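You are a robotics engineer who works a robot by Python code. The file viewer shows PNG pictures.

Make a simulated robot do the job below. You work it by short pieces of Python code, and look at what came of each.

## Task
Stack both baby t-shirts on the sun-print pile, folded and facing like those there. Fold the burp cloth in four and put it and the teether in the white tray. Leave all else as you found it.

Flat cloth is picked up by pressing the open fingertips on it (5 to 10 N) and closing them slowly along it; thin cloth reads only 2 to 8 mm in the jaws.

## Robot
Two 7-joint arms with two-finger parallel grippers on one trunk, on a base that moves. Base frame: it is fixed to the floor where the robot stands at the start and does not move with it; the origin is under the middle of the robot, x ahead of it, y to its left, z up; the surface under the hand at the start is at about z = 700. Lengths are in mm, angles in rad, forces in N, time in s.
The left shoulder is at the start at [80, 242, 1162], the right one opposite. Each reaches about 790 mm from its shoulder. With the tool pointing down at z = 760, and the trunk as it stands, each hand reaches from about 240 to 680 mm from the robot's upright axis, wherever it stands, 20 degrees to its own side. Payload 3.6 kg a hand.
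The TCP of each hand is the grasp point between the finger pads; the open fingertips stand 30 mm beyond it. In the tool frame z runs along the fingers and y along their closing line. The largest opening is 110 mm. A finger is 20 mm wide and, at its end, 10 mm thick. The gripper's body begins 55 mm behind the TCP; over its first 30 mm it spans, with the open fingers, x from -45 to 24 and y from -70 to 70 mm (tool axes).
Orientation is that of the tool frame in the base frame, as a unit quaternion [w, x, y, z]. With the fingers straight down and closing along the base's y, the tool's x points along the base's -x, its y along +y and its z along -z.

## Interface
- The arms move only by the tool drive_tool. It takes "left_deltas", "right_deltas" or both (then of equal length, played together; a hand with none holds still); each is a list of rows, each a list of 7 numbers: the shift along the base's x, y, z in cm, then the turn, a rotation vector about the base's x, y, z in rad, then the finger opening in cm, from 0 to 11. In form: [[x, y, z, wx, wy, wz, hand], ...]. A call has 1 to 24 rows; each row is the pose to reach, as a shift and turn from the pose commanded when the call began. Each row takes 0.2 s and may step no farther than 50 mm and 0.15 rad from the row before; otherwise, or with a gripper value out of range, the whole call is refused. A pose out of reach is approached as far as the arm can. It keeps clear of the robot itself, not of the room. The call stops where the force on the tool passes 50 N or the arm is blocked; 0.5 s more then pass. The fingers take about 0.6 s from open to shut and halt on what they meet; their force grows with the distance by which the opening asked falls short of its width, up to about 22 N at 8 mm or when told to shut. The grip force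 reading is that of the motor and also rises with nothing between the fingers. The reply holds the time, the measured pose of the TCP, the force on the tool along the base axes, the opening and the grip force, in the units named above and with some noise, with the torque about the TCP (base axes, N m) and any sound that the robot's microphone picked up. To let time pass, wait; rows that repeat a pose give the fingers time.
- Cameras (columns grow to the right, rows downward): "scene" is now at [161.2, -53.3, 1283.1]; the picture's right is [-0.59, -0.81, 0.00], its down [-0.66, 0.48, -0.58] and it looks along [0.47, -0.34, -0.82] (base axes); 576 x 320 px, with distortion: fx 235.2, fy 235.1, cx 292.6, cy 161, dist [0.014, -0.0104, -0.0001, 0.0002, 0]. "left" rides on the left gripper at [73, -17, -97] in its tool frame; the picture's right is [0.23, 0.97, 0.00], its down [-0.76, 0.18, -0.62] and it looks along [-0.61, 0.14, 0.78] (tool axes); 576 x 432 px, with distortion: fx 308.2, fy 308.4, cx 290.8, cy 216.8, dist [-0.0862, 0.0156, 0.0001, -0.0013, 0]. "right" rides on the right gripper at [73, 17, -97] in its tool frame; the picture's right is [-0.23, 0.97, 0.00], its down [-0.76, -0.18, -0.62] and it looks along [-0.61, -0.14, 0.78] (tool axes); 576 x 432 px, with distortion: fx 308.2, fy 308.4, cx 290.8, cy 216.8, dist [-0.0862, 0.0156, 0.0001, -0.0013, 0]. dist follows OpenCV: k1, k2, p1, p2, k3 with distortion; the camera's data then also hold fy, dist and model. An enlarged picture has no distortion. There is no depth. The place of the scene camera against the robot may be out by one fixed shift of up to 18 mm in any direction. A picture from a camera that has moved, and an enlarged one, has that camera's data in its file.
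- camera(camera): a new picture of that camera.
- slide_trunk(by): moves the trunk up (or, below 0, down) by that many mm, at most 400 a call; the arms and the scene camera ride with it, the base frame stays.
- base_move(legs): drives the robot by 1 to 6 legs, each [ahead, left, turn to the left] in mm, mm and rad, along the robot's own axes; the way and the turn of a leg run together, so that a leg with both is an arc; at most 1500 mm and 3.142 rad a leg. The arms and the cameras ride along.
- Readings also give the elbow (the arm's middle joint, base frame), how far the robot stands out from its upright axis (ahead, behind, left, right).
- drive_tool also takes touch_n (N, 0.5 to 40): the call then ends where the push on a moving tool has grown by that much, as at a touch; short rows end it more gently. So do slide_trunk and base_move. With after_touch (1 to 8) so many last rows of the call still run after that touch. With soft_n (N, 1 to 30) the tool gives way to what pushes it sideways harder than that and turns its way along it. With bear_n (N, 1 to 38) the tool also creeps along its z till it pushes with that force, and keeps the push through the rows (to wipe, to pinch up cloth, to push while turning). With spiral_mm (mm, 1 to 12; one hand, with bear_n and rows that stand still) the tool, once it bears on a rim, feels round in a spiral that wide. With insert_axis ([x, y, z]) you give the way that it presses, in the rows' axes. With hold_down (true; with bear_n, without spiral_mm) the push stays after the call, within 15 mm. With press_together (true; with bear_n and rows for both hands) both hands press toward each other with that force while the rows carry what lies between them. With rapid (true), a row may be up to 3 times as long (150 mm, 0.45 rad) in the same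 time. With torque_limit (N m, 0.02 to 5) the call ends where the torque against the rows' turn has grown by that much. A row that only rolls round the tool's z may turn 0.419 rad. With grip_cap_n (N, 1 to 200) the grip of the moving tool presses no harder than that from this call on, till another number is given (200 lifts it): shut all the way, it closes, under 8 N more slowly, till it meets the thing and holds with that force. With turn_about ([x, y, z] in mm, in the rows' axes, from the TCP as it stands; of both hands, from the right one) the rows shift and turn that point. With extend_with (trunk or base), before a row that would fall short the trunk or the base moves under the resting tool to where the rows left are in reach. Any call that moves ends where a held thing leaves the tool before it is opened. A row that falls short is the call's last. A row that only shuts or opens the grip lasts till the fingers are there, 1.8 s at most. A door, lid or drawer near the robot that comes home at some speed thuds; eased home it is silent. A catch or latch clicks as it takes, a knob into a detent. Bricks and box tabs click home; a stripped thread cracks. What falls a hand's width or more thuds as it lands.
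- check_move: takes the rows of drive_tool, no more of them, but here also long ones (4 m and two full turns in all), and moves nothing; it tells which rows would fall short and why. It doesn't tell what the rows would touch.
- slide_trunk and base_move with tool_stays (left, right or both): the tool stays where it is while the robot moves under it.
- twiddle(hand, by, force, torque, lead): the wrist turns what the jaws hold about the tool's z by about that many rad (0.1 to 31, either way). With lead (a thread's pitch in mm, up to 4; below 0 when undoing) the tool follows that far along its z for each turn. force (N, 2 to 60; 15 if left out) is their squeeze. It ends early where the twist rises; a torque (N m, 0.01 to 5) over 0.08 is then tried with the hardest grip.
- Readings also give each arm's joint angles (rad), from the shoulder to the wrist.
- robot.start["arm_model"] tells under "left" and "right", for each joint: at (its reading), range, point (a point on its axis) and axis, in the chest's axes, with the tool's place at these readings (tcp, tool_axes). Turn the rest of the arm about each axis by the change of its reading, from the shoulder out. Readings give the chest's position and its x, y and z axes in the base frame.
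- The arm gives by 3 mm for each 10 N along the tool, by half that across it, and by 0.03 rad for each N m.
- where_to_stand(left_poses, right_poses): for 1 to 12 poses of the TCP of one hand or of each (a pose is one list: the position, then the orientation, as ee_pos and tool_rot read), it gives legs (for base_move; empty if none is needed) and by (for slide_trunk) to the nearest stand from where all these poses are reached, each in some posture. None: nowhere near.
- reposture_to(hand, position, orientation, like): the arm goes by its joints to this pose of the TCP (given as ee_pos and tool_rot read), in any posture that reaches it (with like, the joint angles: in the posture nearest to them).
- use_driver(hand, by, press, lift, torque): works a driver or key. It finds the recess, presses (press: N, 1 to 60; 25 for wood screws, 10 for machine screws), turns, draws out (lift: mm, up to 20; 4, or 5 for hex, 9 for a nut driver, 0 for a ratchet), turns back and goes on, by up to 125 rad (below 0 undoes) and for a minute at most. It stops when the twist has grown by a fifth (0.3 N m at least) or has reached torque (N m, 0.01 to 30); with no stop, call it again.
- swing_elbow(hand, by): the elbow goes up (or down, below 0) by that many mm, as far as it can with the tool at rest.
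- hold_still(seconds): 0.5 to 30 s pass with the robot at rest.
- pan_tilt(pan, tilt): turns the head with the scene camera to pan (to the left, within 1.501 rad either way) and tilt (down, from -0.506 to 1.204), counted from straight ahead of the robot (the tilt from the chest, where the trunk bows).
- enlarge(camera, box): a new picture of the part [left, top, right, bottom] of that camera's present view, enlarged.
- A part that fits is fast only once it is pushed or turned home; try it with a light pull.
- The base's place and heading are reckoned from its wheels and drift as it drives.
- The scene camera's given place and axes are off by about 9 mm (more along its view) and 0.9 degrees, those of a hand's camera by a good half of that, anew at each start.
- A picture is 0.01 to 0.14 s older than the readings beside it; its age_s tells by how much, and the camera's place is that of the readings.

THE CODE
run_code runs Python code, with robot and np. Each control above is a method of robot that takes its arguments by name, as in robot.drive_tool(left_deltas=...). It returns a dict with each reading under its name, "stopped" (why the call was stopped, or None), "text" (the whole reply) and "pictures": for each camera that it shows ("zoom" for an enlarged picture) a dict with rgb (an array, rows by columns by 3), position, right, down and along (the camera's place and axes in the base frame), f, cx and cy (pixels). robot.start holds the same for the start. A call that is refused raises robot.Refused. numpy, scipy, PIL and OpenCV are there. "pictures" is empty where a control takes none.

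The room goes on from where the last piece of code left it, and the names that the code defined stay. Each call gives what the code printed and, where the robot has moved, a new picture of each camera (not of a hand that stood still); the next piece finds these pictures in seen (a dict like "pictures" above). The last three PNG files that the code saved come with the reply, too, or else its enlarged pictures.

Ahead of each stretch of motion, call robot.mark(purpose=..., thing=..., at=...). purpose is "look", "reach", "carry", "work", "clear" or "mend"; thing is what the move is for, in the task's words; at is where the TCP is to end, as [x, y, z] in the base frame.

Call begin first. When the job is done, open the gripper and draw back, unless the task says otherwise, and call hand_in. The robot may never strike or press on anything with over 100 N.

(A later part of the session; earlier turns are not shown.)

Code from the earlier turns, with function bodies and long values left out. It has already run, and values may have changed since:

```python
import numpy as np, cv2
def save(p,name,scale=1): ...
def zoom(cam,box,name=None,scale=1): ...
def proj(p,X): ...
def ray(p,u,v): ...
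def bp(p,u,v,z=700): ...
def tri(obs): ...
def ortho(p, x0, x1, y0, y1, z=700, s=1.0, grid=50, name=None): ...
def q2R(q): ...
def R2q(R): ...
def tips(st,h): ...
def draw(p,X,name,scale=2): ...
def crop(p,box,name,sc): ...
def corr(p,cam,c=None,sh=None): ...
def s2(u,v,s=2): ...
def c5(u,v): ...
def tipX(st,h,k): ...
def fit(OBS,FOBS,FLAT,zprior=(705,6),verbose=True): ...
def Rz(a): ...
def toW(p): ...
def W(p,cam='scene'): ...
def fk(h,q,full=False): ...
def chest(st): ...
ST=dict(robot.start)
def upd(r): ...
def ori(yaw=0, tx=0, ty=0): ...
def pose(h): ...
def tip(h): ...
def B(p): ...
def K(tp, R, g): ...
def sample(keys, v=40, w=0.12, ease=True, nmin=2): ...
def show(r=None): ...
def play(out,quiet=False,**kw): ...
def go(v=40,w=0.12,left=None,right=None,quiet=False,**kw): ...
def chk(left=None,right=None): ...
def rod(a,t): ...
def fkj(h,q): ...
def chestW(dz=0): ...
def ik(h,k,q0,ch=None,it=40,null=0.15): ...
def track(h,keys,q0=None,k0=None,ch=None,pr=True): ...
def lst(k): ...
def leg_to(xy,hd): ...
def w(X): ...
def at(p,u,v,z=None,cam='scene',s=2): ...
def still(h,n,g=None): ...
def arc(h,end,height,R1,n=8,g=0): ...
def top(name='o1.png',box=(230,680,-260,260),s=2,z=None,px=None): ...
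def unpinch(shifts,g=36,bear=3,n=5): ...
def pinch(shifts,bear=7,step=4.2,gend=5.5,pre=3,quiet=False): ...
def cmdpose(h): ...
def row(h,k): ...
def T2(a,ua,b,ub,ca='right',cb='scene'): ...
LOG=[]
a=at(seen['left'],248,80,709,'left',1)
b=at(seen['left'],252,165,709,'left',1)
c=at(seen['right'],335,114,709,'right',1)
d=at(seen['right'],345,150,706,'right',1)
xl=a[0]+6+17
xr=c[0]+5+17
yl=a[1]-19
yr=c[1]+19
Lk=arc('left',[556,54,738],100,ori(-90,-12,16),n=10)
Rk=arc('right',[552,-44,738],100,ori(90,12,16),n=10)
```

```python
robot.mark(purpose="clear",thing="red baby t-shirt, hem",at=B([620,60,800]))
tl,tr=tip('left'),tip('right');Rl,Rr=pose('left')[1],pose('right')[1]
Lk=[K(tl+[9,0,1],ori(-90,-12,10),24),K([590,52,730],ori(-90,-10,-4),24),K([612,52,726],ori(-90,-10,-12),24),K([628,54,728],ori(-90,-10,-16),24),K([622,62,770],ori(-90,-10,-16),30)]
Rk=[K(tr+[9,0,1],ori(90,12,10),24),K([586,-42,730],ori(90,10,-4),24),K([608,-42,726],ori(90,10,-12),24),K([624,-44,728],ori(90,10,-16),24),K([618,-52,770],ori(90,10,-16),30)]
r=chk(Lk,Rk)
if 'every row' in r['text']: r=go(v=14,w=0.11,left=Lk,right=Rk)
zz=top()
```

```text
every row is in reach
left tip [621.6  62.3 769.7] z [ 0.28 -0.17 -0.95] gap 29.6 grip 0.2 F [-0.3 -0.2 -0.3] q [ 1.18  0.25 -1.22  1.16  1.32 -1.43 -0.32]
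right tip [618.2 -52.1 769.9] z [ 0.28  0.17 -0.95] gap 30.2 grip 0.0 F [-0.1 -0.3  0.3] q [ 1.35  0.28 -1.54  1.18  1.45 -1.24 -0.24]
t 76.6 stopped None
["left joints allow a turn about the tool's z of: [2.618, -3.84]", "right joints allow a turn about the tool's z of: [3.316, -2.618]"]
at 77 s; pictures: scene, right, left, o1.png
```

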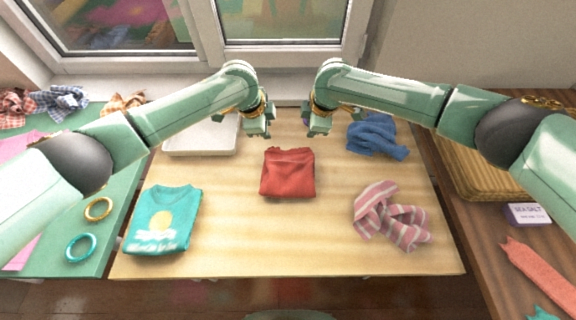

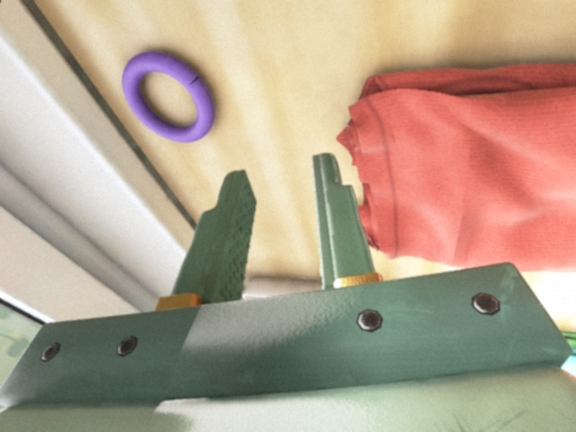

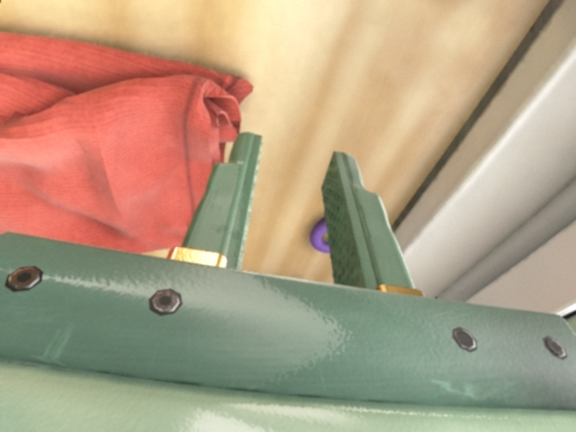

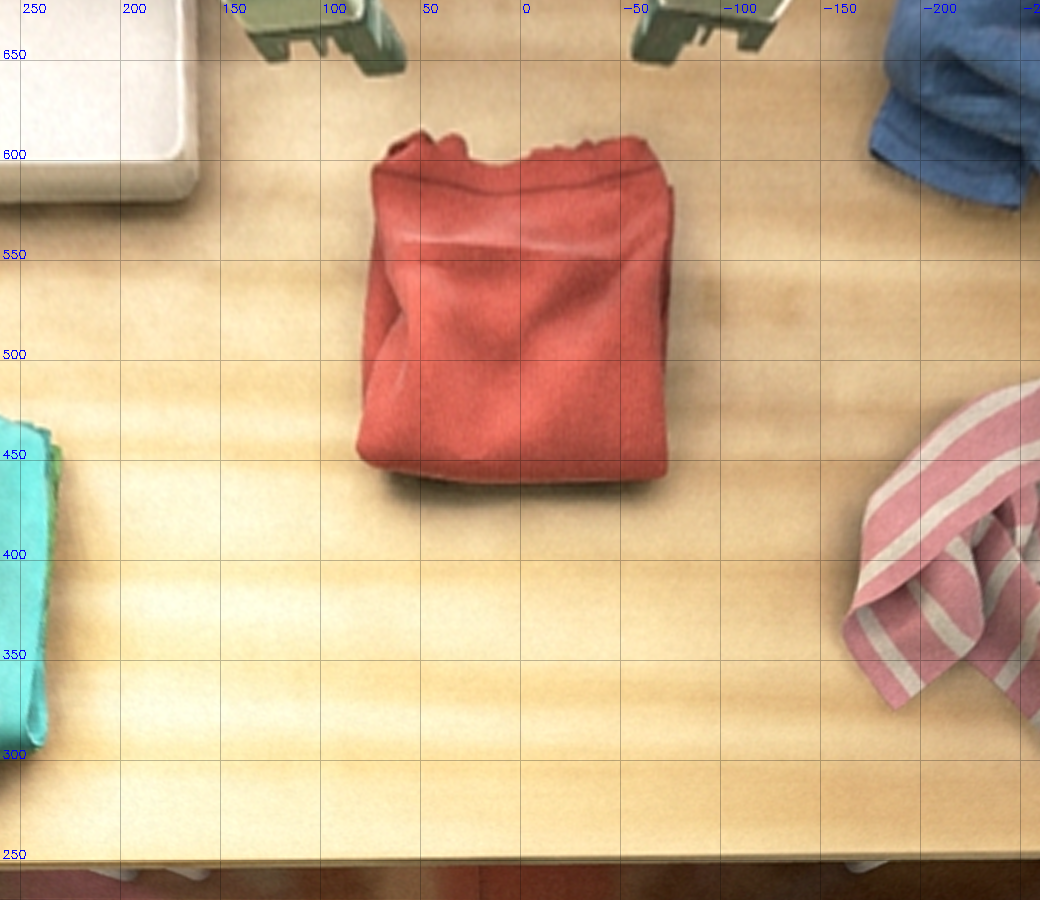

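```python
LOG.append((dict(ST),dict(seen)))
Sp=[K([540,10,790],ori(-170,0,-5),90),K([518,3,750],ori(-180),100),K([518,3,715],ori(-180),100),K([470,15,715],ori(-120),100),K([430,35,715],ori(-60),100),K([400,50,715],ori(0),100)]
q=track('left',Sp)
for lean,ty in((12,0),(22,0),(22,-20)):
    ks=[K([470,0,710],ori(90,lean),0),K([470,0,900],ori(90,lean),0),K([500,253,905],ori(90,lean),0),K([400,253,830],ori(90,lean,ty/2),0),K([330,253,745],ori(90,lean,ty),0),K([270,253,740],ori(90,lean,0),0)]
    track('right',ks);r=chk(None,ks)
```

```text
left [540.  10. 790.] err 0 [ 1.29  0.13 -1.4   1.25  1.6  -1.81 -1.31] elb [ 365.  253. 1032.] wr [ 521.   10. 1009.]
left [518.   3. 750.] err 0 [ 1.23  0.08 -1.41  1.16  1.61 -1.77 -1.53] elb [ 356.  239. 1014.] wr [518.   3. 970.]
left [518.   3. 715.] err 0 [ 1.18  0.05 -1.42  1.06  1.53 -1.68 -1.62] elb [347. 228. 999.] wr [518.   3. 935.]
left [470.  15. 715.] err 0 [ 1.13  0.17 -1.45  1.35  1.52 -1.74 -0.38] elb [338. 268. 987.] wr [470.  15. 935.]
left [430.  35. 715.] err 0 [ 1.09  0.28 -1.47  1.57  1.5  -1.79  0.79] elb [326. 302. 978.] wr [430.  35. 935.]
left [400.  50. 715.] err 0 [ 1.05  0.36 -1.48  1.72  1.48 -1.82  1.92] elb [314. 324. 971.] wr [400.  50. 935.]
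right [470.   0. 710.] err 0 [ 1.2   0.27 -1.58  1.41  1.54 -1.36 -0.  ] elb [ 348. -296. 1004.] wr [470. -46. 925.]
right [470.   0. 900.] err 0 [ 1.55  0.35 -1.48  1.72  1.95 -1.69  0.3 ] elb [ 381. -321. 1108.] wr [ 470.  -46. 1115.]
right [500. 253. 905.] err 225 [ 1.6  -0.4  -1.4   0.33  1.9  -1.65 -0.1 ] elb [ 356.  -93. 1128.] wr [ 589.   77. 1105.]
right [400. 253. 830.] err 124 [ 1.4  -0.4  -1.59  0.94  1.73 -1.54  0.31] elb [ 342.  -92. 1071.] wr [ 427.  182. 1036.]
right [330. 253. 745.] err 48 [ 1.12 -0.4  -1.65  1.03  1.43 -1.5   0.41] elb [ 306.  -93. 1001.] wr [349. 188. 947.]
right [270. 253. 740.] err 38 [ 0.97 -0.4  -1.63  1.2   1.3  -1.63  0.58] elb [280. -93. 970.] wr [283. 195. 943.]
right hand would fall short: row 3, 4, 5, 6 (row 3: the arm would meet the other arm; short by 206.0 mm and 0.0 rad; no clear posture reaches the last pose from here; it does with the base 71.0 mm ahead and 71.0 to the left; it does with the tool turned by [0.227, 0.105, 0.035] rad about the base axes; with extend_with the robot looks for a place from which the rows are in reach)
right [470.   0. 710.] err 0 [ 1.14  0.36 -1.52  1.46  1.53 -1.18 -0.17] elb [ 333. -325.  992.] wr [470. -82. 914.]
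right [470.   0. 900.] err 0 [ 1.48  0.46 -1.43  1.78  1.89 -1.51  0.16] elb [ 367. -353. 1090.] wr [ 470.  -82. 1104.]
right [500. 253. 905.] err 58 [ 1.56 -0.4  -1.43  0.64  1.9  -1.46 -0.08] elb [ 354.  -93. 1116.] wr [ 525.  141. 1104.]
right [400. 253. 830.] err 0 [ 1.39 -0.33 -1.61  1.14  1.64 -1.32  0.28] elb [ 351. -113. 1064.] wr [ 400.  171. 1034.]
right [330. 253. 745.] err 0 [ 1.15 -0.33 -1.7   1.21  1.35 -1.25  0.4 ] elb [ 318. -114. 1000.] wr [330. 171. 949.]
right [270. 253. 740.] err 0 [ 1.01 -0.32 -1.7   1.36  1.2  -1.38  0.57] elb [ 295. -117.  969.] wr [270. 171. 944.]
right hand would fall short: row 3, 4, 5 (row 3: the arm would meet the other arm; short by 191.0 mm and 0.0 rad; another posture of the arm reaches the last pose; with extend_with the robot looks for a place from which the rows are in reach)
right [470.   0. 710.] err 0 [ 1.14  0.36 -1.52  1.46  1.53 -1.18 -0.17] elb [ 333. -325.  992.] wr [470. -82. 914.]
right [470.   0. 900.] err 0 [ 1.48  0.46 -1.43  1.78  1.89 -1.51  0.16] elb [ 367. -353. 1090.] wr [ 470.  -82. 1104.]
right [500. 253. 905.] err 58 [ 1.56 -0.4  -1.43  0.64  1.9  -1.46 -0.08] elb [ 354.  -93. 1116.] wr [ 525.  141. 1104.]
right [400. 253. 830.] err 0 [ 1.41 -0.32 -1.68  1.28  1.42 -1.31  0.49] elb [ 353. -116. 1067.] wr [ 363.  171. 1031.]
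right [330. 253. 745.] err 0 [ 1.08 -0.34 -1.81  1.36  0.91 -1.42  0.76] elb [ 302. -110.  983.] wr [256. 172. 936.]
right [270. 253. 740.] err 0 [ 0.96 -0.31 -1.64  1.36  1.17 -1.43  0.55] elb [ 286. -118.  959.] wr [270. 171. 944.]
right hand would fall short: row 3, 4 (row 3: the arm would meet the other arm; short by 191.0 mm and 0.0 rad; another posture of the arm reaches the last pose; with extend_with the robot looks for a place from which the rows are in reach)
at 77 s; pictures: scene
```

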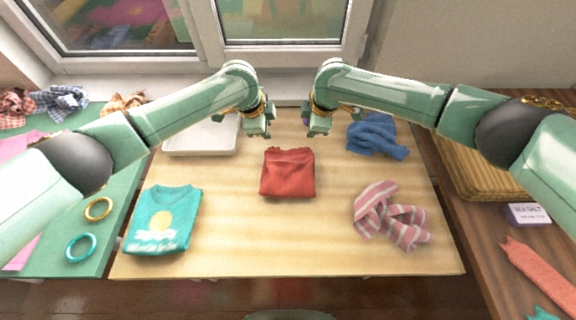

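```python
robot.mark(purpose="reach",thing="red baby t-shirt, middle of the packet",at=B([512,1,750]))
Lk=[K([575,50,785],ori(-125,-5,-8),60),K([520,8,770],ori(-172),88),K([512,1,735],ori(-180),88)]
Rk=[K([570,-140,795],ori(90,10,-8),32),K([510,-200,800],ori(90,10),36),K([480,-215,800],ori(90,10),36)]
r=chk(Lk,Rk)
if 'every row' in r['text']:
    r=go(v=35,w=0.135,left=Lk,right=Rk)
    r=upd(robot.drive_tool(left_deltas=still('left',5),bear_n=4));show(r)
```

```text
every row is in reach
left tip [511.8   0.5 735. ] z [-0. -0. -1.] gap 85.6 grip 0.0 F [-0.1 -0.1 -0.1] q [ 1.19  0.07 -1.39  1.15  1.56 -1.76 -1.54]
right tip [ 479.5 -214.4  799.6] z [-0.    0.17 -0.99] gap 36.2 grip 0.0 F [ 0.  -0.1  0.5] q [ 1.37  0.87 -1.55  1.78  1.82 -1.46 -0.24]
t 80.0 stopped None
["left joints allow a turn about the tool's z of: [1.396, -4.538]", "right joints allow a turn about the tool's z of: [3.316, -2.793]"]
left tip [512.2   0.7 727.5] z [-0.01  0.   -1.  ] gap 85.6 grip 0.0 F [-0.2 -0.1  0.2] q [ 1.18  0.06 -1.39  1.12  1.55 -1.74 -1.56]
right tip [ 479.7 -214.2  799.7] z [-0.    0.17 -0.99] gap 36.2 grip 0.0 F [-0.1 -0.3  0.6] q [ 1.37  0.87 -1.55  1.78  1.82 -1.46 -0.24]
t 81.8 stopped None
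["left joints allow a turn about the tool's z of: [1.396, -4.538]"]
at 82 s; pictures: scene, right, left
```

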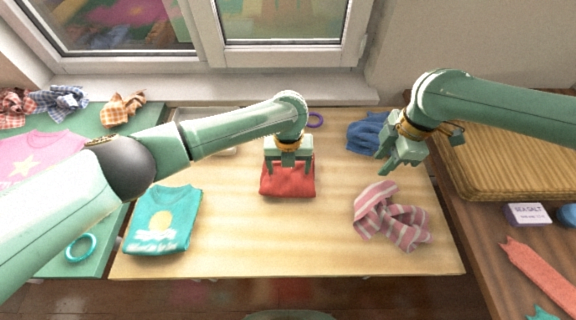

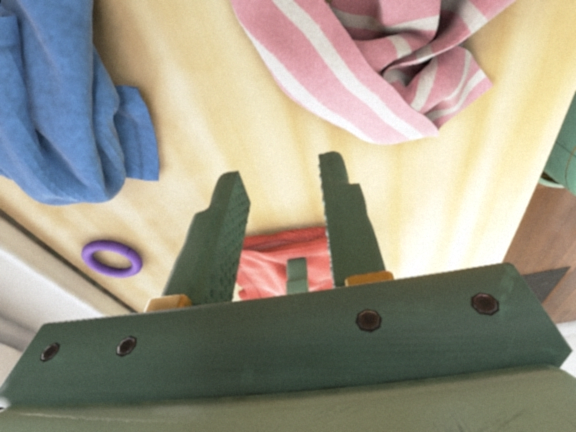

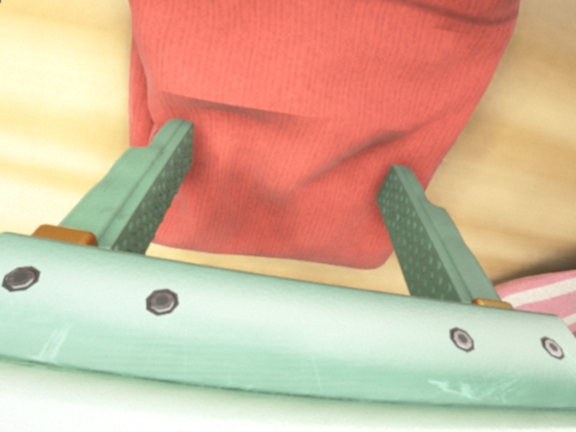

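```python
robot.mark(purpose="work",thing="red baby t-shirt, spin the packet half round",at=B([400,40,745]))
r=upd(robot.drive_tool(left_deltas=[[0,0,-0.4*i,0,0,0,8.8] for i in range(1,6)],touch_n=2.5));show(r)
```

```text
left tip [512.    0.6 714.1] z [-0.01  0.   -1.  ] gap 88.4 grip 0.0 F [0.  0.  1.6] q [ 1.16  0.05 -1.4   1.08  1.52 -1.71 -1.6 ]
right tip [ 479.5 -214.2  799.7] z [-0.    0.17 -0.99] gap 36.2 grip 0.1 F [-0.4 -0.   0.6] q [ 1.37  0.87 -1.55  1.78  1.82 -1.46 -0.24]
t 83.4 stopped stopped in row 5 (left hand): the force on the tool changed by as much as was asked; the commanded pose now lies on the row's line, as far along as the tool got
["left joints allow a turn about the tool's z of: [1.396, -4.538]", "stopped in row 5 (left hand): the force on the tool changed by as much as was asked; the commanded pose now lies on the row's line, as far along as the tool got"]
at 83 s; pictures: scene, left
```

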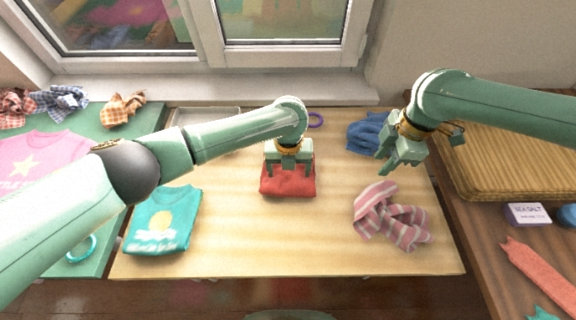

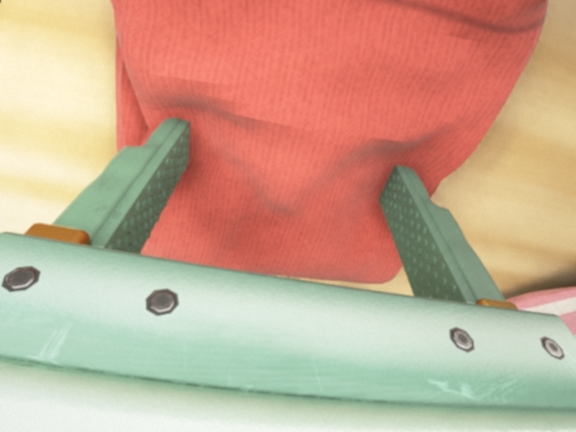

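```python
z0=tip('left')[2]
r=go(v=14,w=0.13,left=[K([478,12,z0],ori(-125),88)],bear_n=3)
zz=top()
```

```text
left tip [478.3  11.8 712.8] z [ 0.01  0.   -1.  ] gap 88.4 grip 0.1 F [ 0.3 -0.3  2.5] q [ 1.1   0.15 -1.4   1.31  1.48 -1.76 -0.5 ]
right tip [ 479.5 -214.3  799.7] z [-0.    0.17 -0.99] gap 36.2 grip 0.1 F [-0.2 -0.1  0.7] q [ 1.37  0.87 -1.55  1.78  1.82 -1.46 -0.24]
t 85.6 stopped None
["left joints allow a turn about the tool's z of: [2.443, -3.491]"]
at 86 s; pictures: scene, left, o1.png
```

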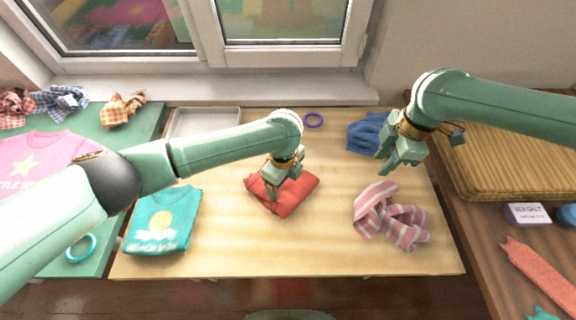

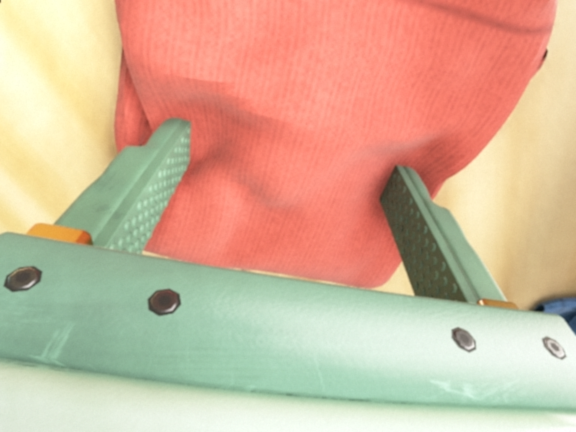

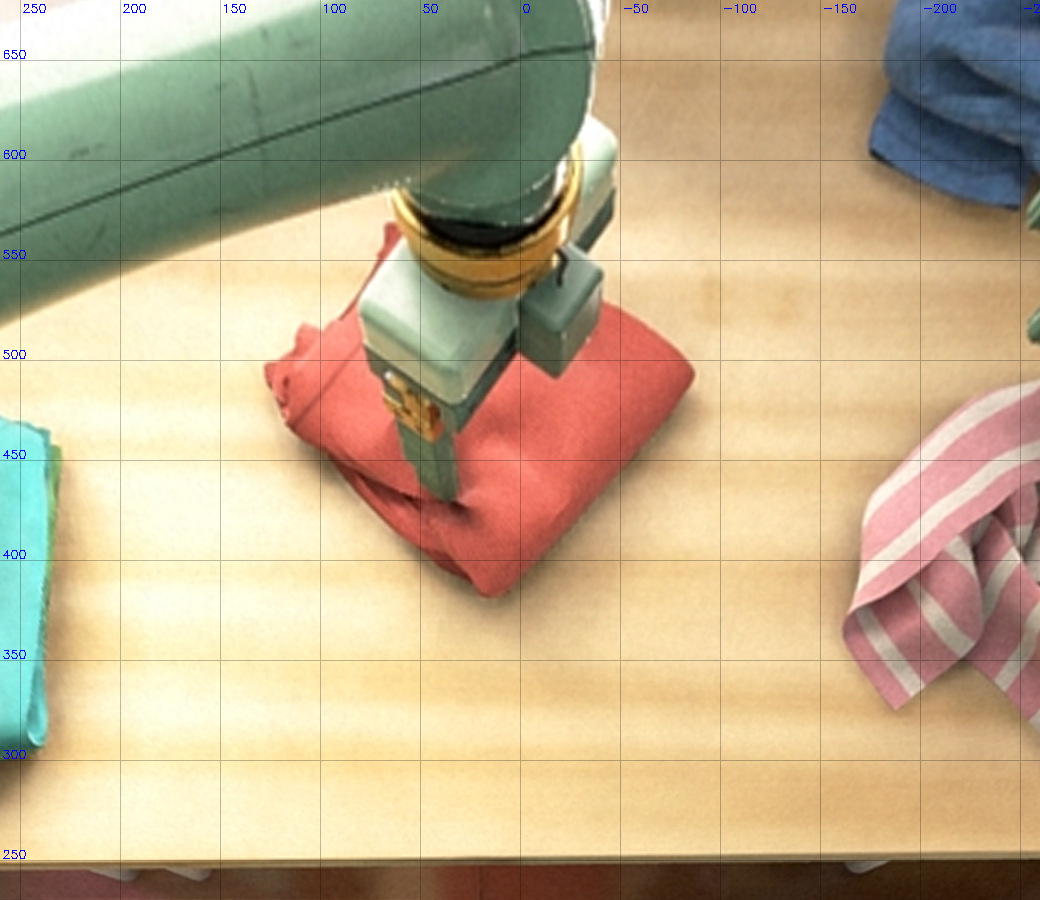

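```python
z0=tip('left')[2]
robot.mark(purpose="work",thing="red baby t-shirt, spin the packet half round",at=B([450,60,743]))
r=go(v=14,w=0.135,left=[K([462,35,z0],ori(-74),88),K([450,60,z0],ori(-24),88)],bear_n=3)
robot.mark(purpose="reach",thing="red baby t-shirt, folded edge",at=B([530,90,790]))
r=go(v=30,w=0.135,left=[K([450,60,745],ori(-26),88),K([480,85,775],ori(-70,-4),60),K([530,105,775],ori(-117,-9,-4),40)])
zz=top()
```

```text
left tip [450.1  60.3 712.7] z [-0. -0. -1.] gap 88.2 grip 0.1 F [-0.5 -1.   2.7] q [ 1.02  0.32 -1.35  1.55  1.48 -1.83  1.32]
right tip [ 479.5 -214.2  799.8] z [-0.    0.17 -0.99] gap 36.2 grip 0.1 F [-0.3 -0.   0.6] q [ 1.37  0.87 -1.55  1.78  1.82 -1.46 -0.24]
t 89.1 stopped None
["left joints allow a turn about the tool's z of: [4.189, -1.745]"]
left tip [529.8 105.1 774.5] z [ 0.07 -0.15 -0.99] gap 41.4 grip 0.2 F [-0.3 -0.4 -0.2] q [ 1.09  0.45 -1.16  1.51  1.57 -1.74 -0.59]
right tip [ 479.7 -214.2  799.7] z [-0.    0.17 -0.99] gap 36.2 grip 0.0 F [-0.1 -0.1  0.5] q [ 1.37  0.87 -1.55  1.78  1.82 -1.46 -0.24]
t 92.3 stopped None
["left joints allow a turn about the tool's z of: [2.269, -3.491]"]
at 92 s; pictures: scene, left, o1.png
```

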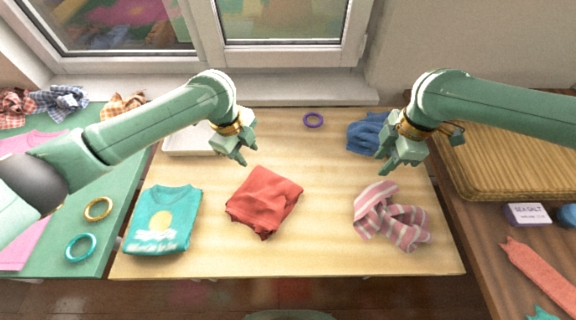

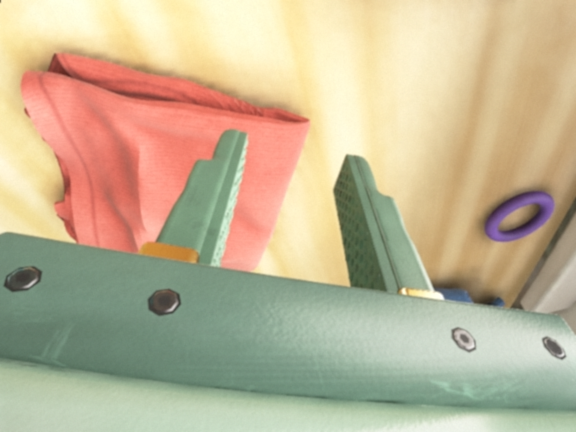

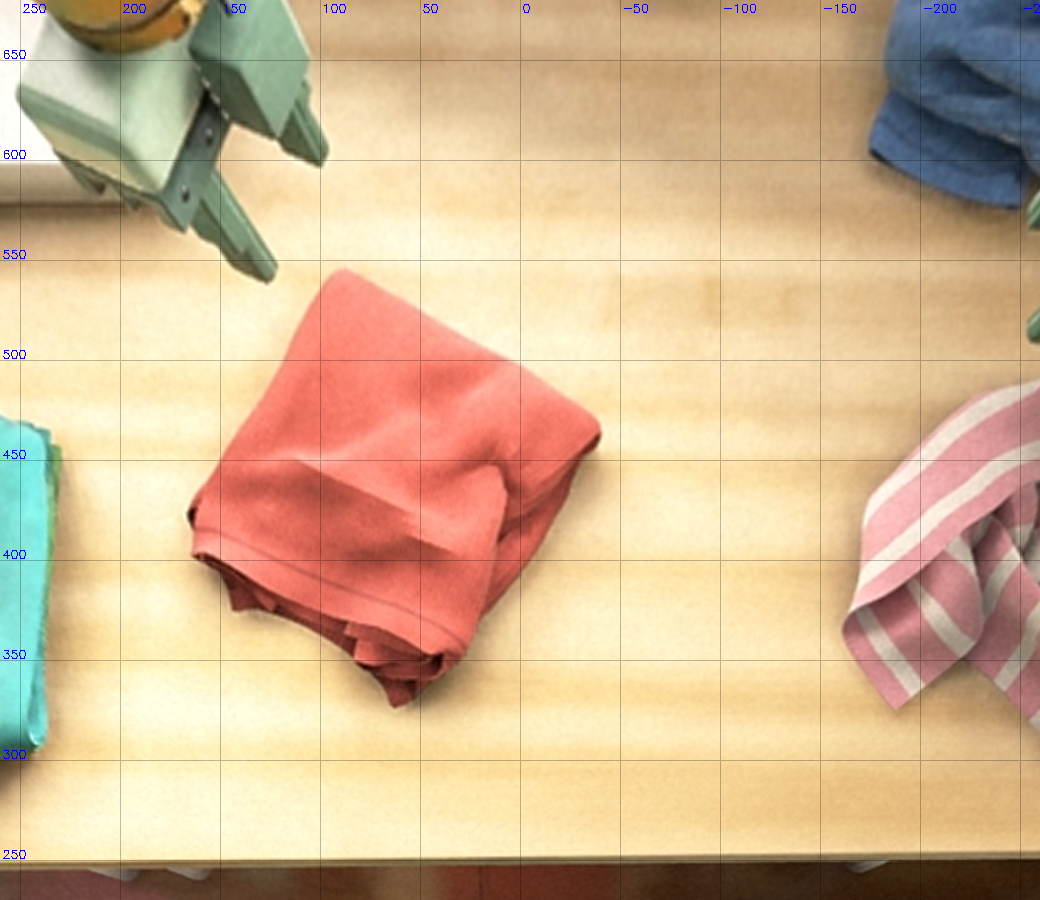

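```python
def lean(yaw,l): return ori(yaw,-l[1],l[0])
a=np.radians(32.5);n_=np.array([np.cos(a),-np.sin(a),0]);e_=np.array([np.sin(a),np.cos(a),0]);c_=np.array([499.5,24.5,0])
RL=lean(-122.5,10*e_+8*n_);RR=lean(57.5,-10*e_+8*n_)
pL=c_+50*e_-16*n_;pR=c_-48*e_-16*n_
robot.mark(purpose="reach",thing="red baby t-shirt, folded edge",at=B(pR+[0,0,738]))
Lk=[K(pL+[8,14,765],RL,38),K(pL+[0,0,738],RL,38)];Rk=[K(pR+[0,-50,775],RR,38),K(pR+[0,0,738],RR,38)]
r=chk(Lk,Rk)
if 'every row' in r['text']: r=go(v=35,w=0.13,left=Lk,right=Rk)
```

```text
every row is in reach
left tip [512.2  74.2 737.8] z [-0.21 -0.08 -0.97] gap 38.4 grip 0.1 F [-0.1 -0.   0. ] q [ 1.14  0.21 -1.22  1.1   1.79 -1.9  -0.73]
right tip [459.7  -6.8 737.7] z [-0.03  0.22 -0.98] gap 36.2 grip 0.0 F [ 0.2 -0.7  0.3] q [ 1.29  0.32 -1.64  1.52  1.63 -1.36  0.61]
t 94.3 stopped None
["left joints allow a turn about the tool's z of: [2.269, -3.84]", "right joints allow a turn about the tool's z of: [2.443, -3.491]"]
at 94 s; pictures: scene, right, left
```

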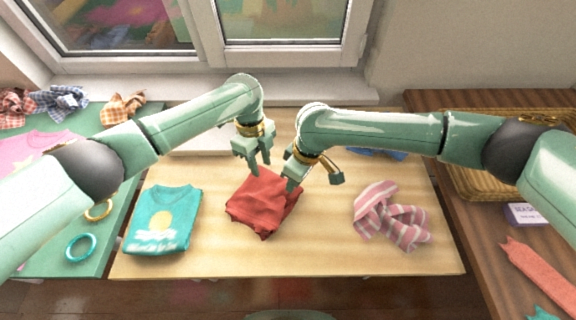

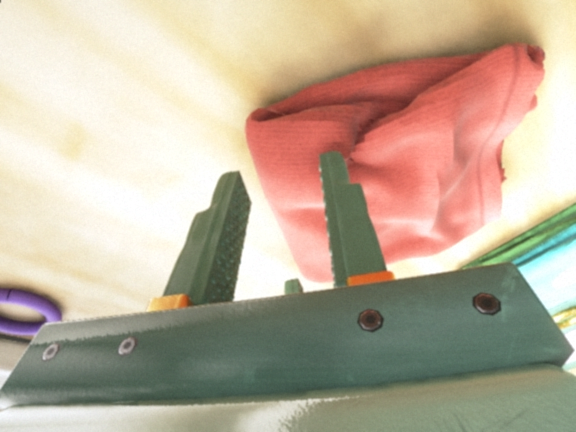

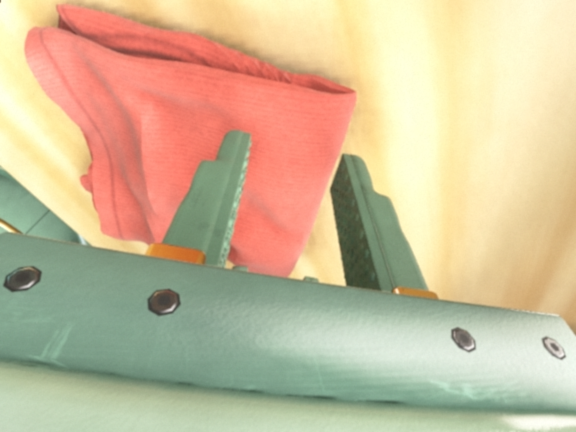

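```python
LOG.append((dict(ST),dict(seen)))
for h,uvs in(('left',[(356,94),(345,135),(330,185)]),('right',[(246,122),(252,160),(268,200)])):
    for uv in uvs:
        X=at(seen[h],*uv,713,h,1);print(h,X,'n',round((X-c_)@n_,1),'e',round((X-c_)@e_,1))
```

```text
left [541.5  87.  713. ] n 1.8 e 75.3
left [532.   68.2 713. ] n 3.9 e 54.3
left [516.6  39.3 713. ] n 6.5 e 21.7
right [457.3 -29.2 713. ] n -6.7 e -68.0
right [472.5 -12.6 713. ] n -2.8 e -45.8
right [489.2  14.  713. ] n -3.0 e -14.4
at 94 s; pictures: none, as the robot has not moved
```

```python
pL=c_+52*e_-13*n_;pR=c_-45*e_-20*n_
r=go(v=14,left=[K(pL+[0,0,711],RL,38)],right=[K(pR+[0,0,711],RR,38)])
r=upd(robot.drive_tool(left_deltas=still('left',3),right_deltas=still('right',3),bear_n=7));show(r)
zoom('left',[180,60,440,260],'z1.png',1);zoom('right',[160,80,420,280],'z2.png',1);
```

```text
left tip [516.7  76.3 711.5] z [-0.21 -0.07 -0.97] gap 38.4 grip 0.3 F [-0.1 -0.6  0.7] q [ 1.12  0.16 -1.22  0.98  1.72 -1.84 -0.83]
right tip [458.8  -2.9 711.4] z [-0.02  0.22 -0.98] gap 36.2 grip 0.0 F [ 0.5 -0.7  1.1] q [ 1.24  0.3  -1.65  1.46  1.57 -1.31  0.58]
t 95.4 stopped None
["left joints allow a turn about the tool's z of: [2.094, -3.84]", "right joints allow a turn about the tool's z of: [2.443, -3.491]"]
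left tip [516.1  75.3 708.1] z [-0.21 -0.07 -0.97] gap 38.4 grip 0.6 F [ 0.6 -0.2  4.7] q [ 1.12  0.16 -1.22  0.96  1.71 -1.83 -0.84]
right tip [458.7  -1.9 708.5] z [-0.02  0.22 -0.98] gap 36.0 grip 0.0 F [ 0.6 -0.8  3.1] q [ 1.23  0.29 -1.65  1.45  1.57 -1.3   0.57]
t 96.4 stopped None
["left joints allow a turn about the tool's z of: [2.094, -3.84]", "right joints allow a turn about the tool's z of: [2.443, -3.491]"]
at 97 s; pictures: scene, right, left, z1.png, z2.png
```

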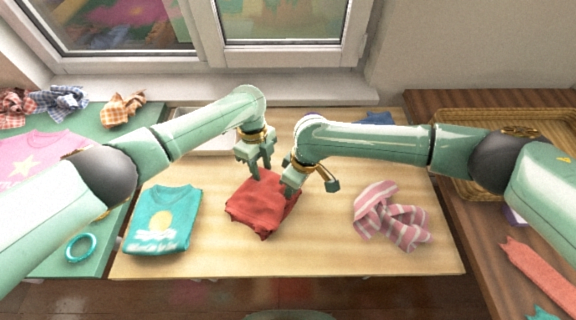

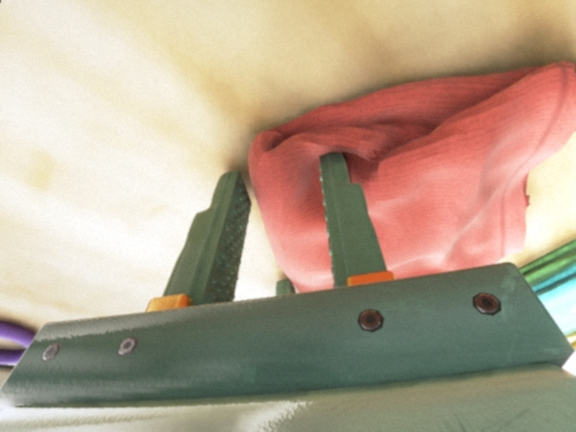

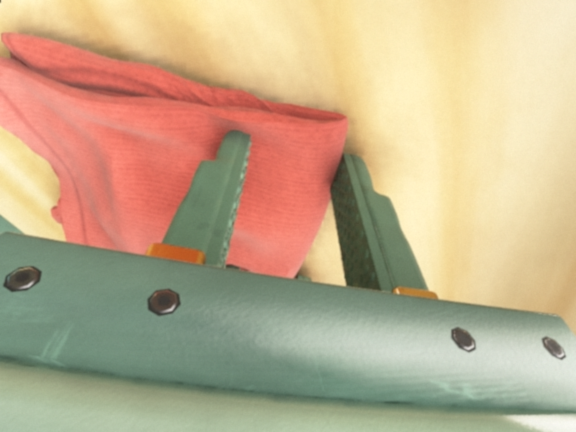

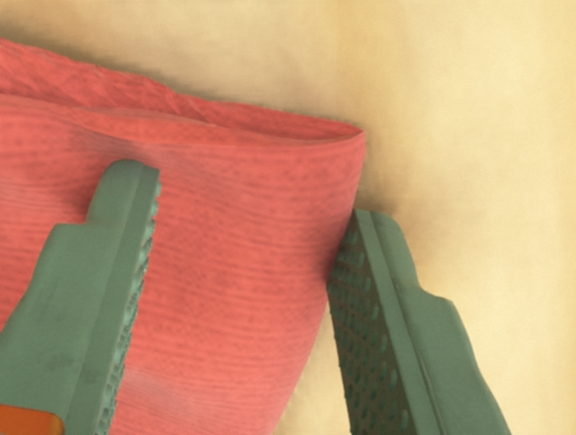

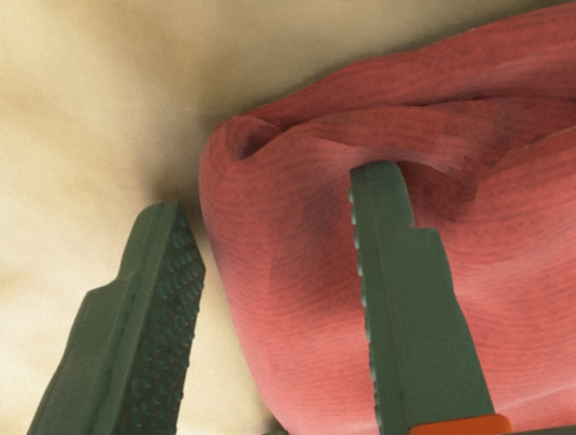

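```python
robot.mark(purpose="work",thing="red baby t-shirt, grip the folded edge",at=B(pR-15*n_+[0,0,738]))
d=-n_*0.99+[0,0,0.1]
r=pinch({'left':d,'right':d},step=4,pre=1,gend=8)
zoom('left',[180,60,440,260],'z1.png',1);zoom('right',[160,80,420,280],'z2.png',1);
```

```text
left tip [502.5  83.5 710.4] z [-0.21 -0.07 -0.98] gap 8.8 grip 19.1 F [ 1.6 -1.6  7.5] q [ 1.09  0.23 -1.23  1.1   1.72 -1.85 -0.78]
right tip [446.5   5.9 709.8] z [-0.02  0.23 -0.97] gap 8.2 grip 13.7 F [ 1.3 -0.9  7.2] q [ 1.23  0.29 -1.66  1.49  1.54 -1.3   0.62]
t 98.8 stopped None
["left joints allow a turn about the tool's z of: [2.094, -3.84]", "right joints allow a turn about the tool's z of: [2.269, -3.491]"]
at 99 s; pictures: scene, right, left, z1.png, z2.png
```

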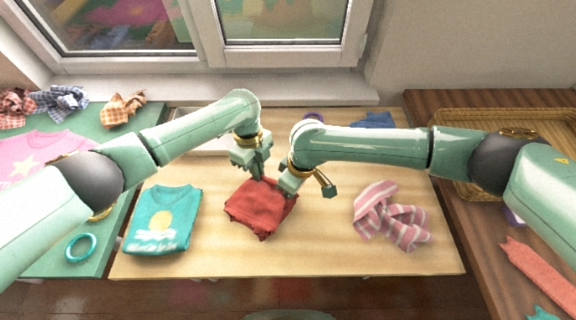

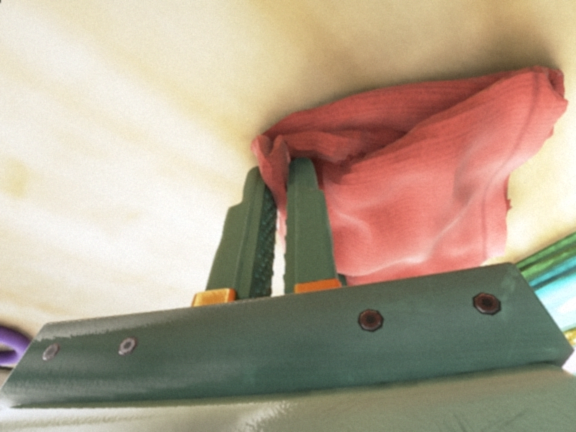

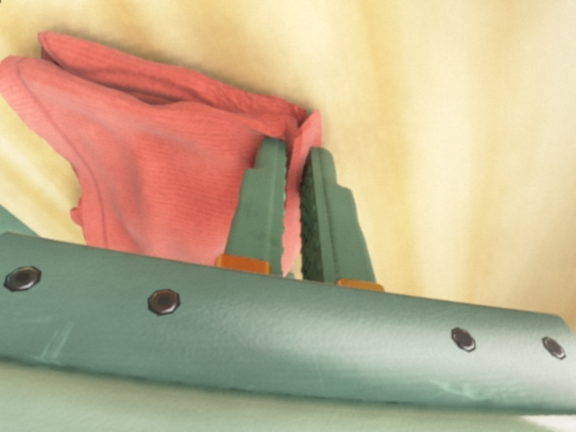

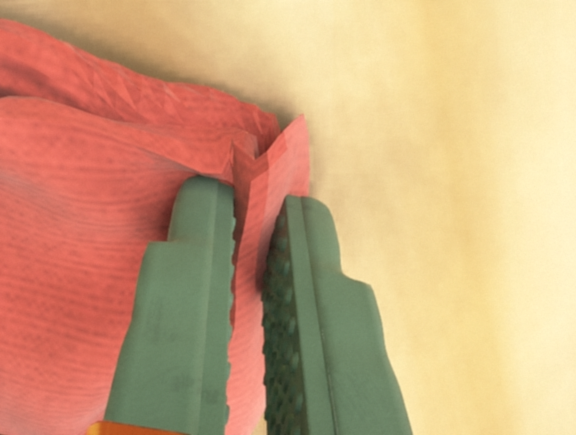

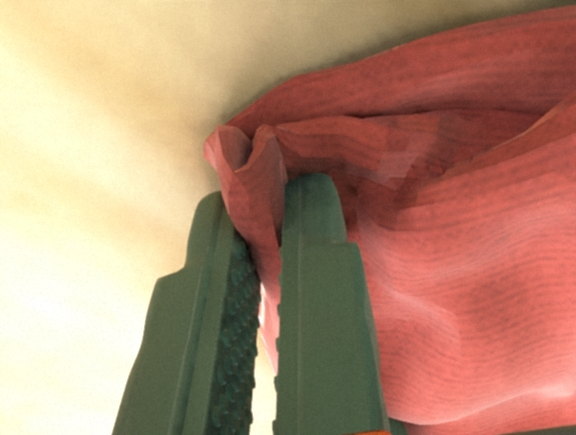

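```python
tl,tr=tip('left'),tip('right');c0=(tl+tr)/2;hw=np.linalg.norm((tl-tr)[:2])/2+1.5;print(c0,hw)
def two(c,ang,hw,out=10,fw=0,g=0):
    # both hands on one edge: centre c, edge normal at angle ang (deg), lean outward and along the normal
    a=np.radians(ang);n=np.array([np.cos(a),np.sin(a),0]);e=np.array([-np.sin(a),np.cos(a),0]);c=np.array(c,float)
    return K(c+hw*e,lean(-90+ang,out*e+fw*n),g),K(c-hw*e,lean(90+ang,-out*e+fw*n),g)
def go2(ps,check=True,**kw):
    Lk=[p[0] for p in ps];Rk=[p[1] for p in ps]
    if check:
        r=robot.check_move(left_deltas=[row('left',k) for k in Lk],right_deltas=[row('right',k) for k in Rk])
        if 'every row' not in r['text']: print(r['text']);return None
    return go(left=Lk,right=Rk,**kw)
robot.mark(purpose="carry",thing="red baby t-shirt, to the sun-print pile",at=B([560,30,940]))
r=go2([two([470,47,760],-32.5,hw,10,5),two([465,50,850],-32,hw,10,0),two([500,35,905],-31,hw,10,0),two([560,22,912],-30,hw,10,0)],v=28)
```

```text
[474.488  44.689 710.107] 49.32422664311405
left tip [583.4  65.7 911.4] z [-0.09 -0.15 -0.98] gap 8.4 grip 18.1 F [-0.8 -0.5 -0.2] q [ 1.48  0.22 -1.18  1.09  2.07 -2.09 -0.57]
right tip [534.5 -20.1 912.1] z [ 0.08  0.15 -0.99] gap 8.0 grip 13.0 F [0.2 0.5 0.2] q [ 1.64  0.32 -1.54  1.53  1.96 -1.68  0.68]
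t 101.7 stopped None
["left joints allow a turn about the tool's z of: [2.618, -4.014]", "right joints allow a turn about the tool's z of: [2.967, -3.84]"]
at 102 s; pictures: scene, right, left
```

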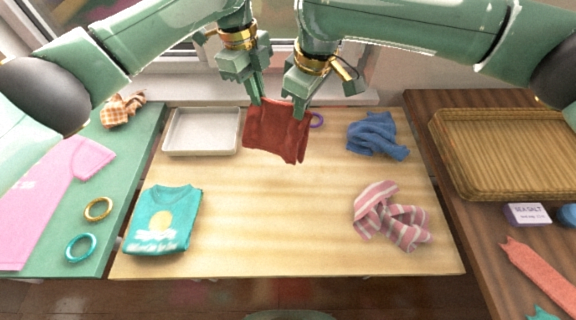

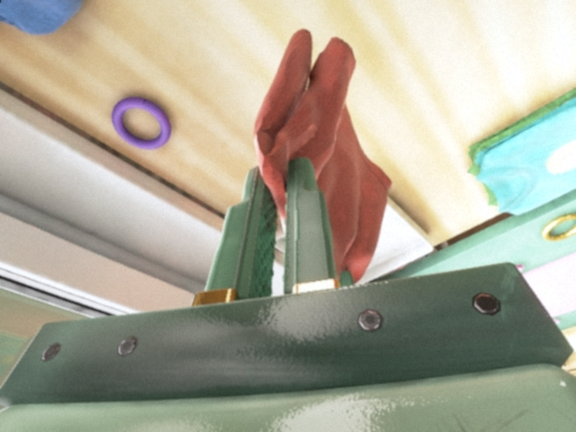

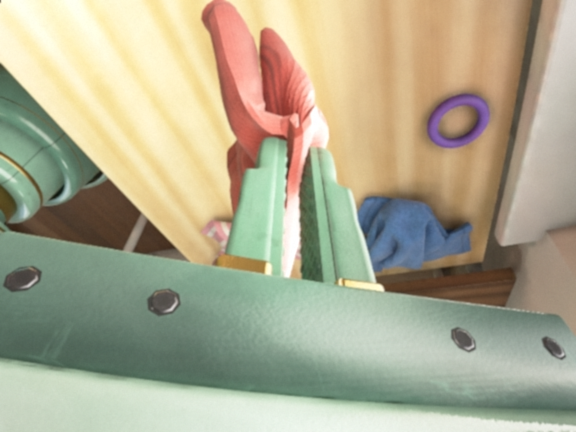

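```python
zoom('scene',[230,85,330,175],'z1.png',2)
robot.mark(purpose="carry",thing="red baby t-shirt, to the sun-print pile",at=B([474,299,942]))
r=upd(robot.base_move(legs=[[0,0,float(np.radians(30))]]));show(r);print(ST['robot x, y, heading'])
zz=top(box=(230,700,100,520))
```

```text
left tip [474.6 344.1 911.1] z [-0.01 -0.17 -0.98] gap 8.0 grip 17.6 F [ 0.  -0.7 -0.3] q [ 1.48  0.22 -1.18  1.09  2.07 -2.09 -0.57]
right tip [474.5 244.9 911.8] z [ 0.    0.17 -0.99] gap 8.0 grip 12.9 F [0.1 0.1 0.2] q [ 1.64  0.32 -1.54  1.53  1.96 -1.68  0.68]
t 105.4 stopped None
[-98.3, 61.0, 0.193]
at 105 s; pictures: scene, right, left, z1.png, o1.png
```

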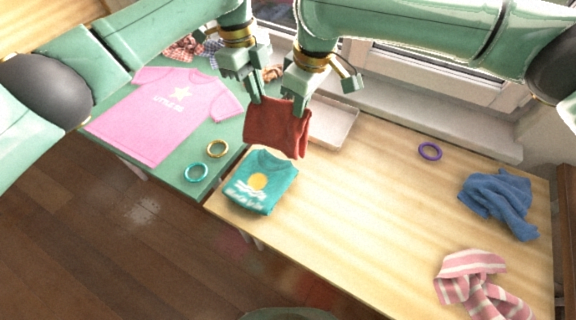

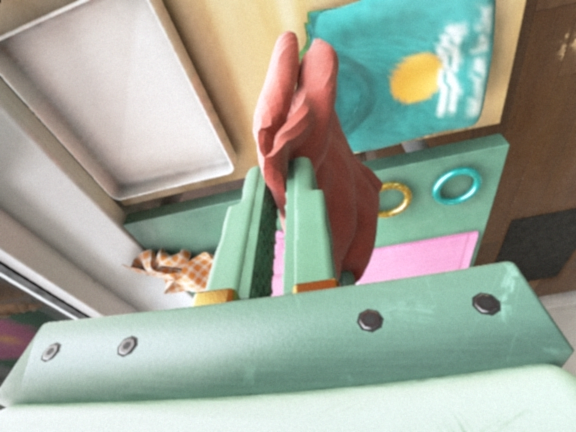

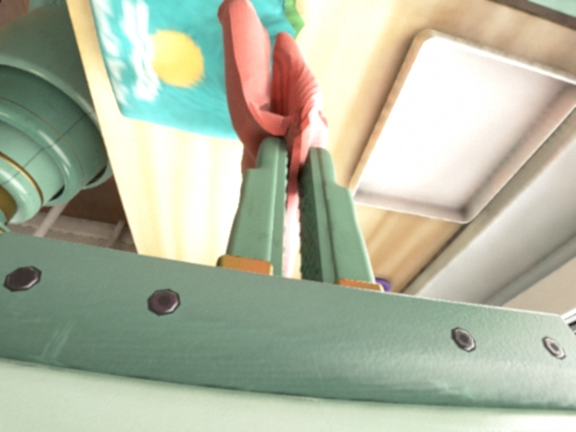

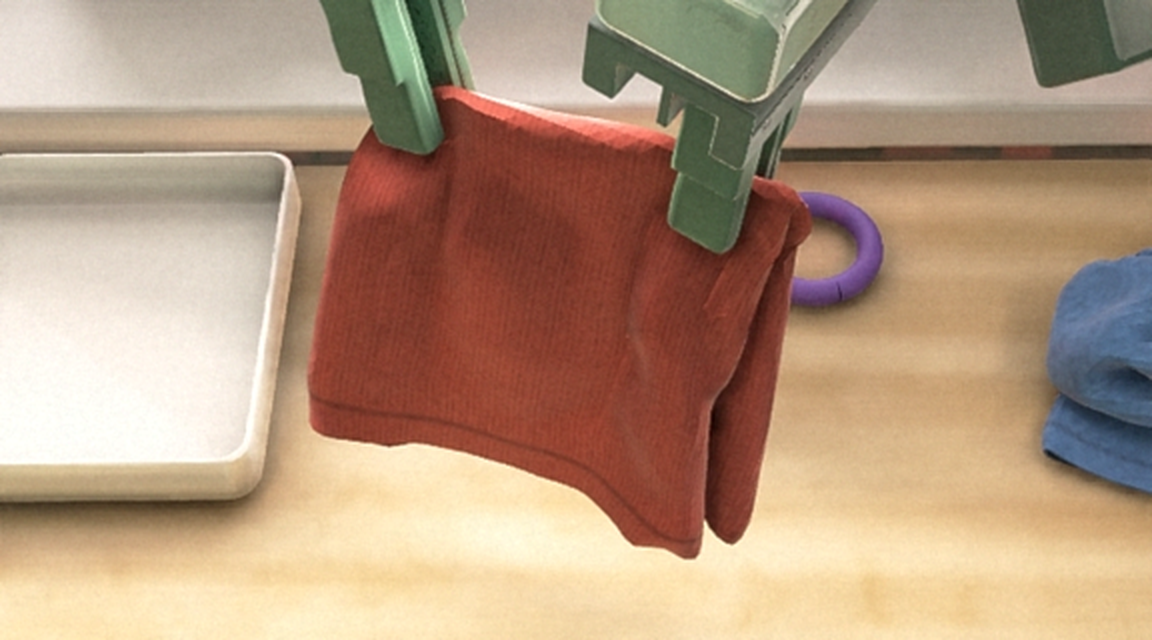

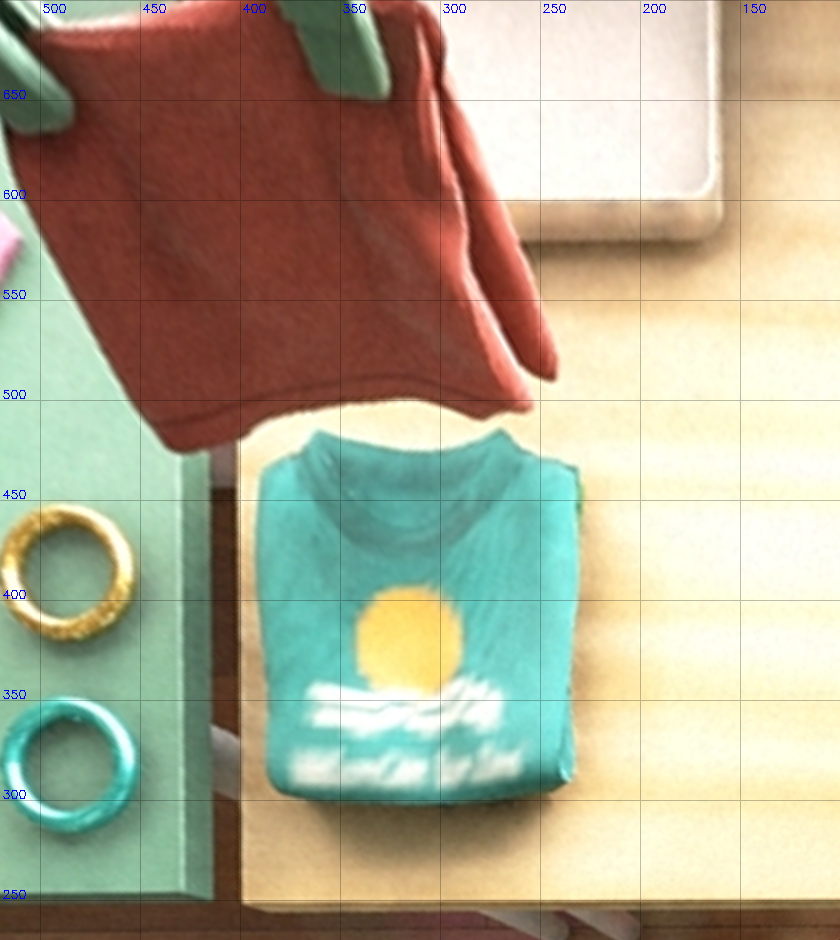

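```python
LOG.append((dict(ST),dict(seen)))
za=zoom('scene',[225,110,325,220],'z1.png',2)
zb=zoom('left',[150,0,390,180],'z2.png',2)
zc=zoom('right',[220,0,460,220],'z3.png',2)
```

```text
at 107 s; pictures: z1.png, z2.png, z3.png
```

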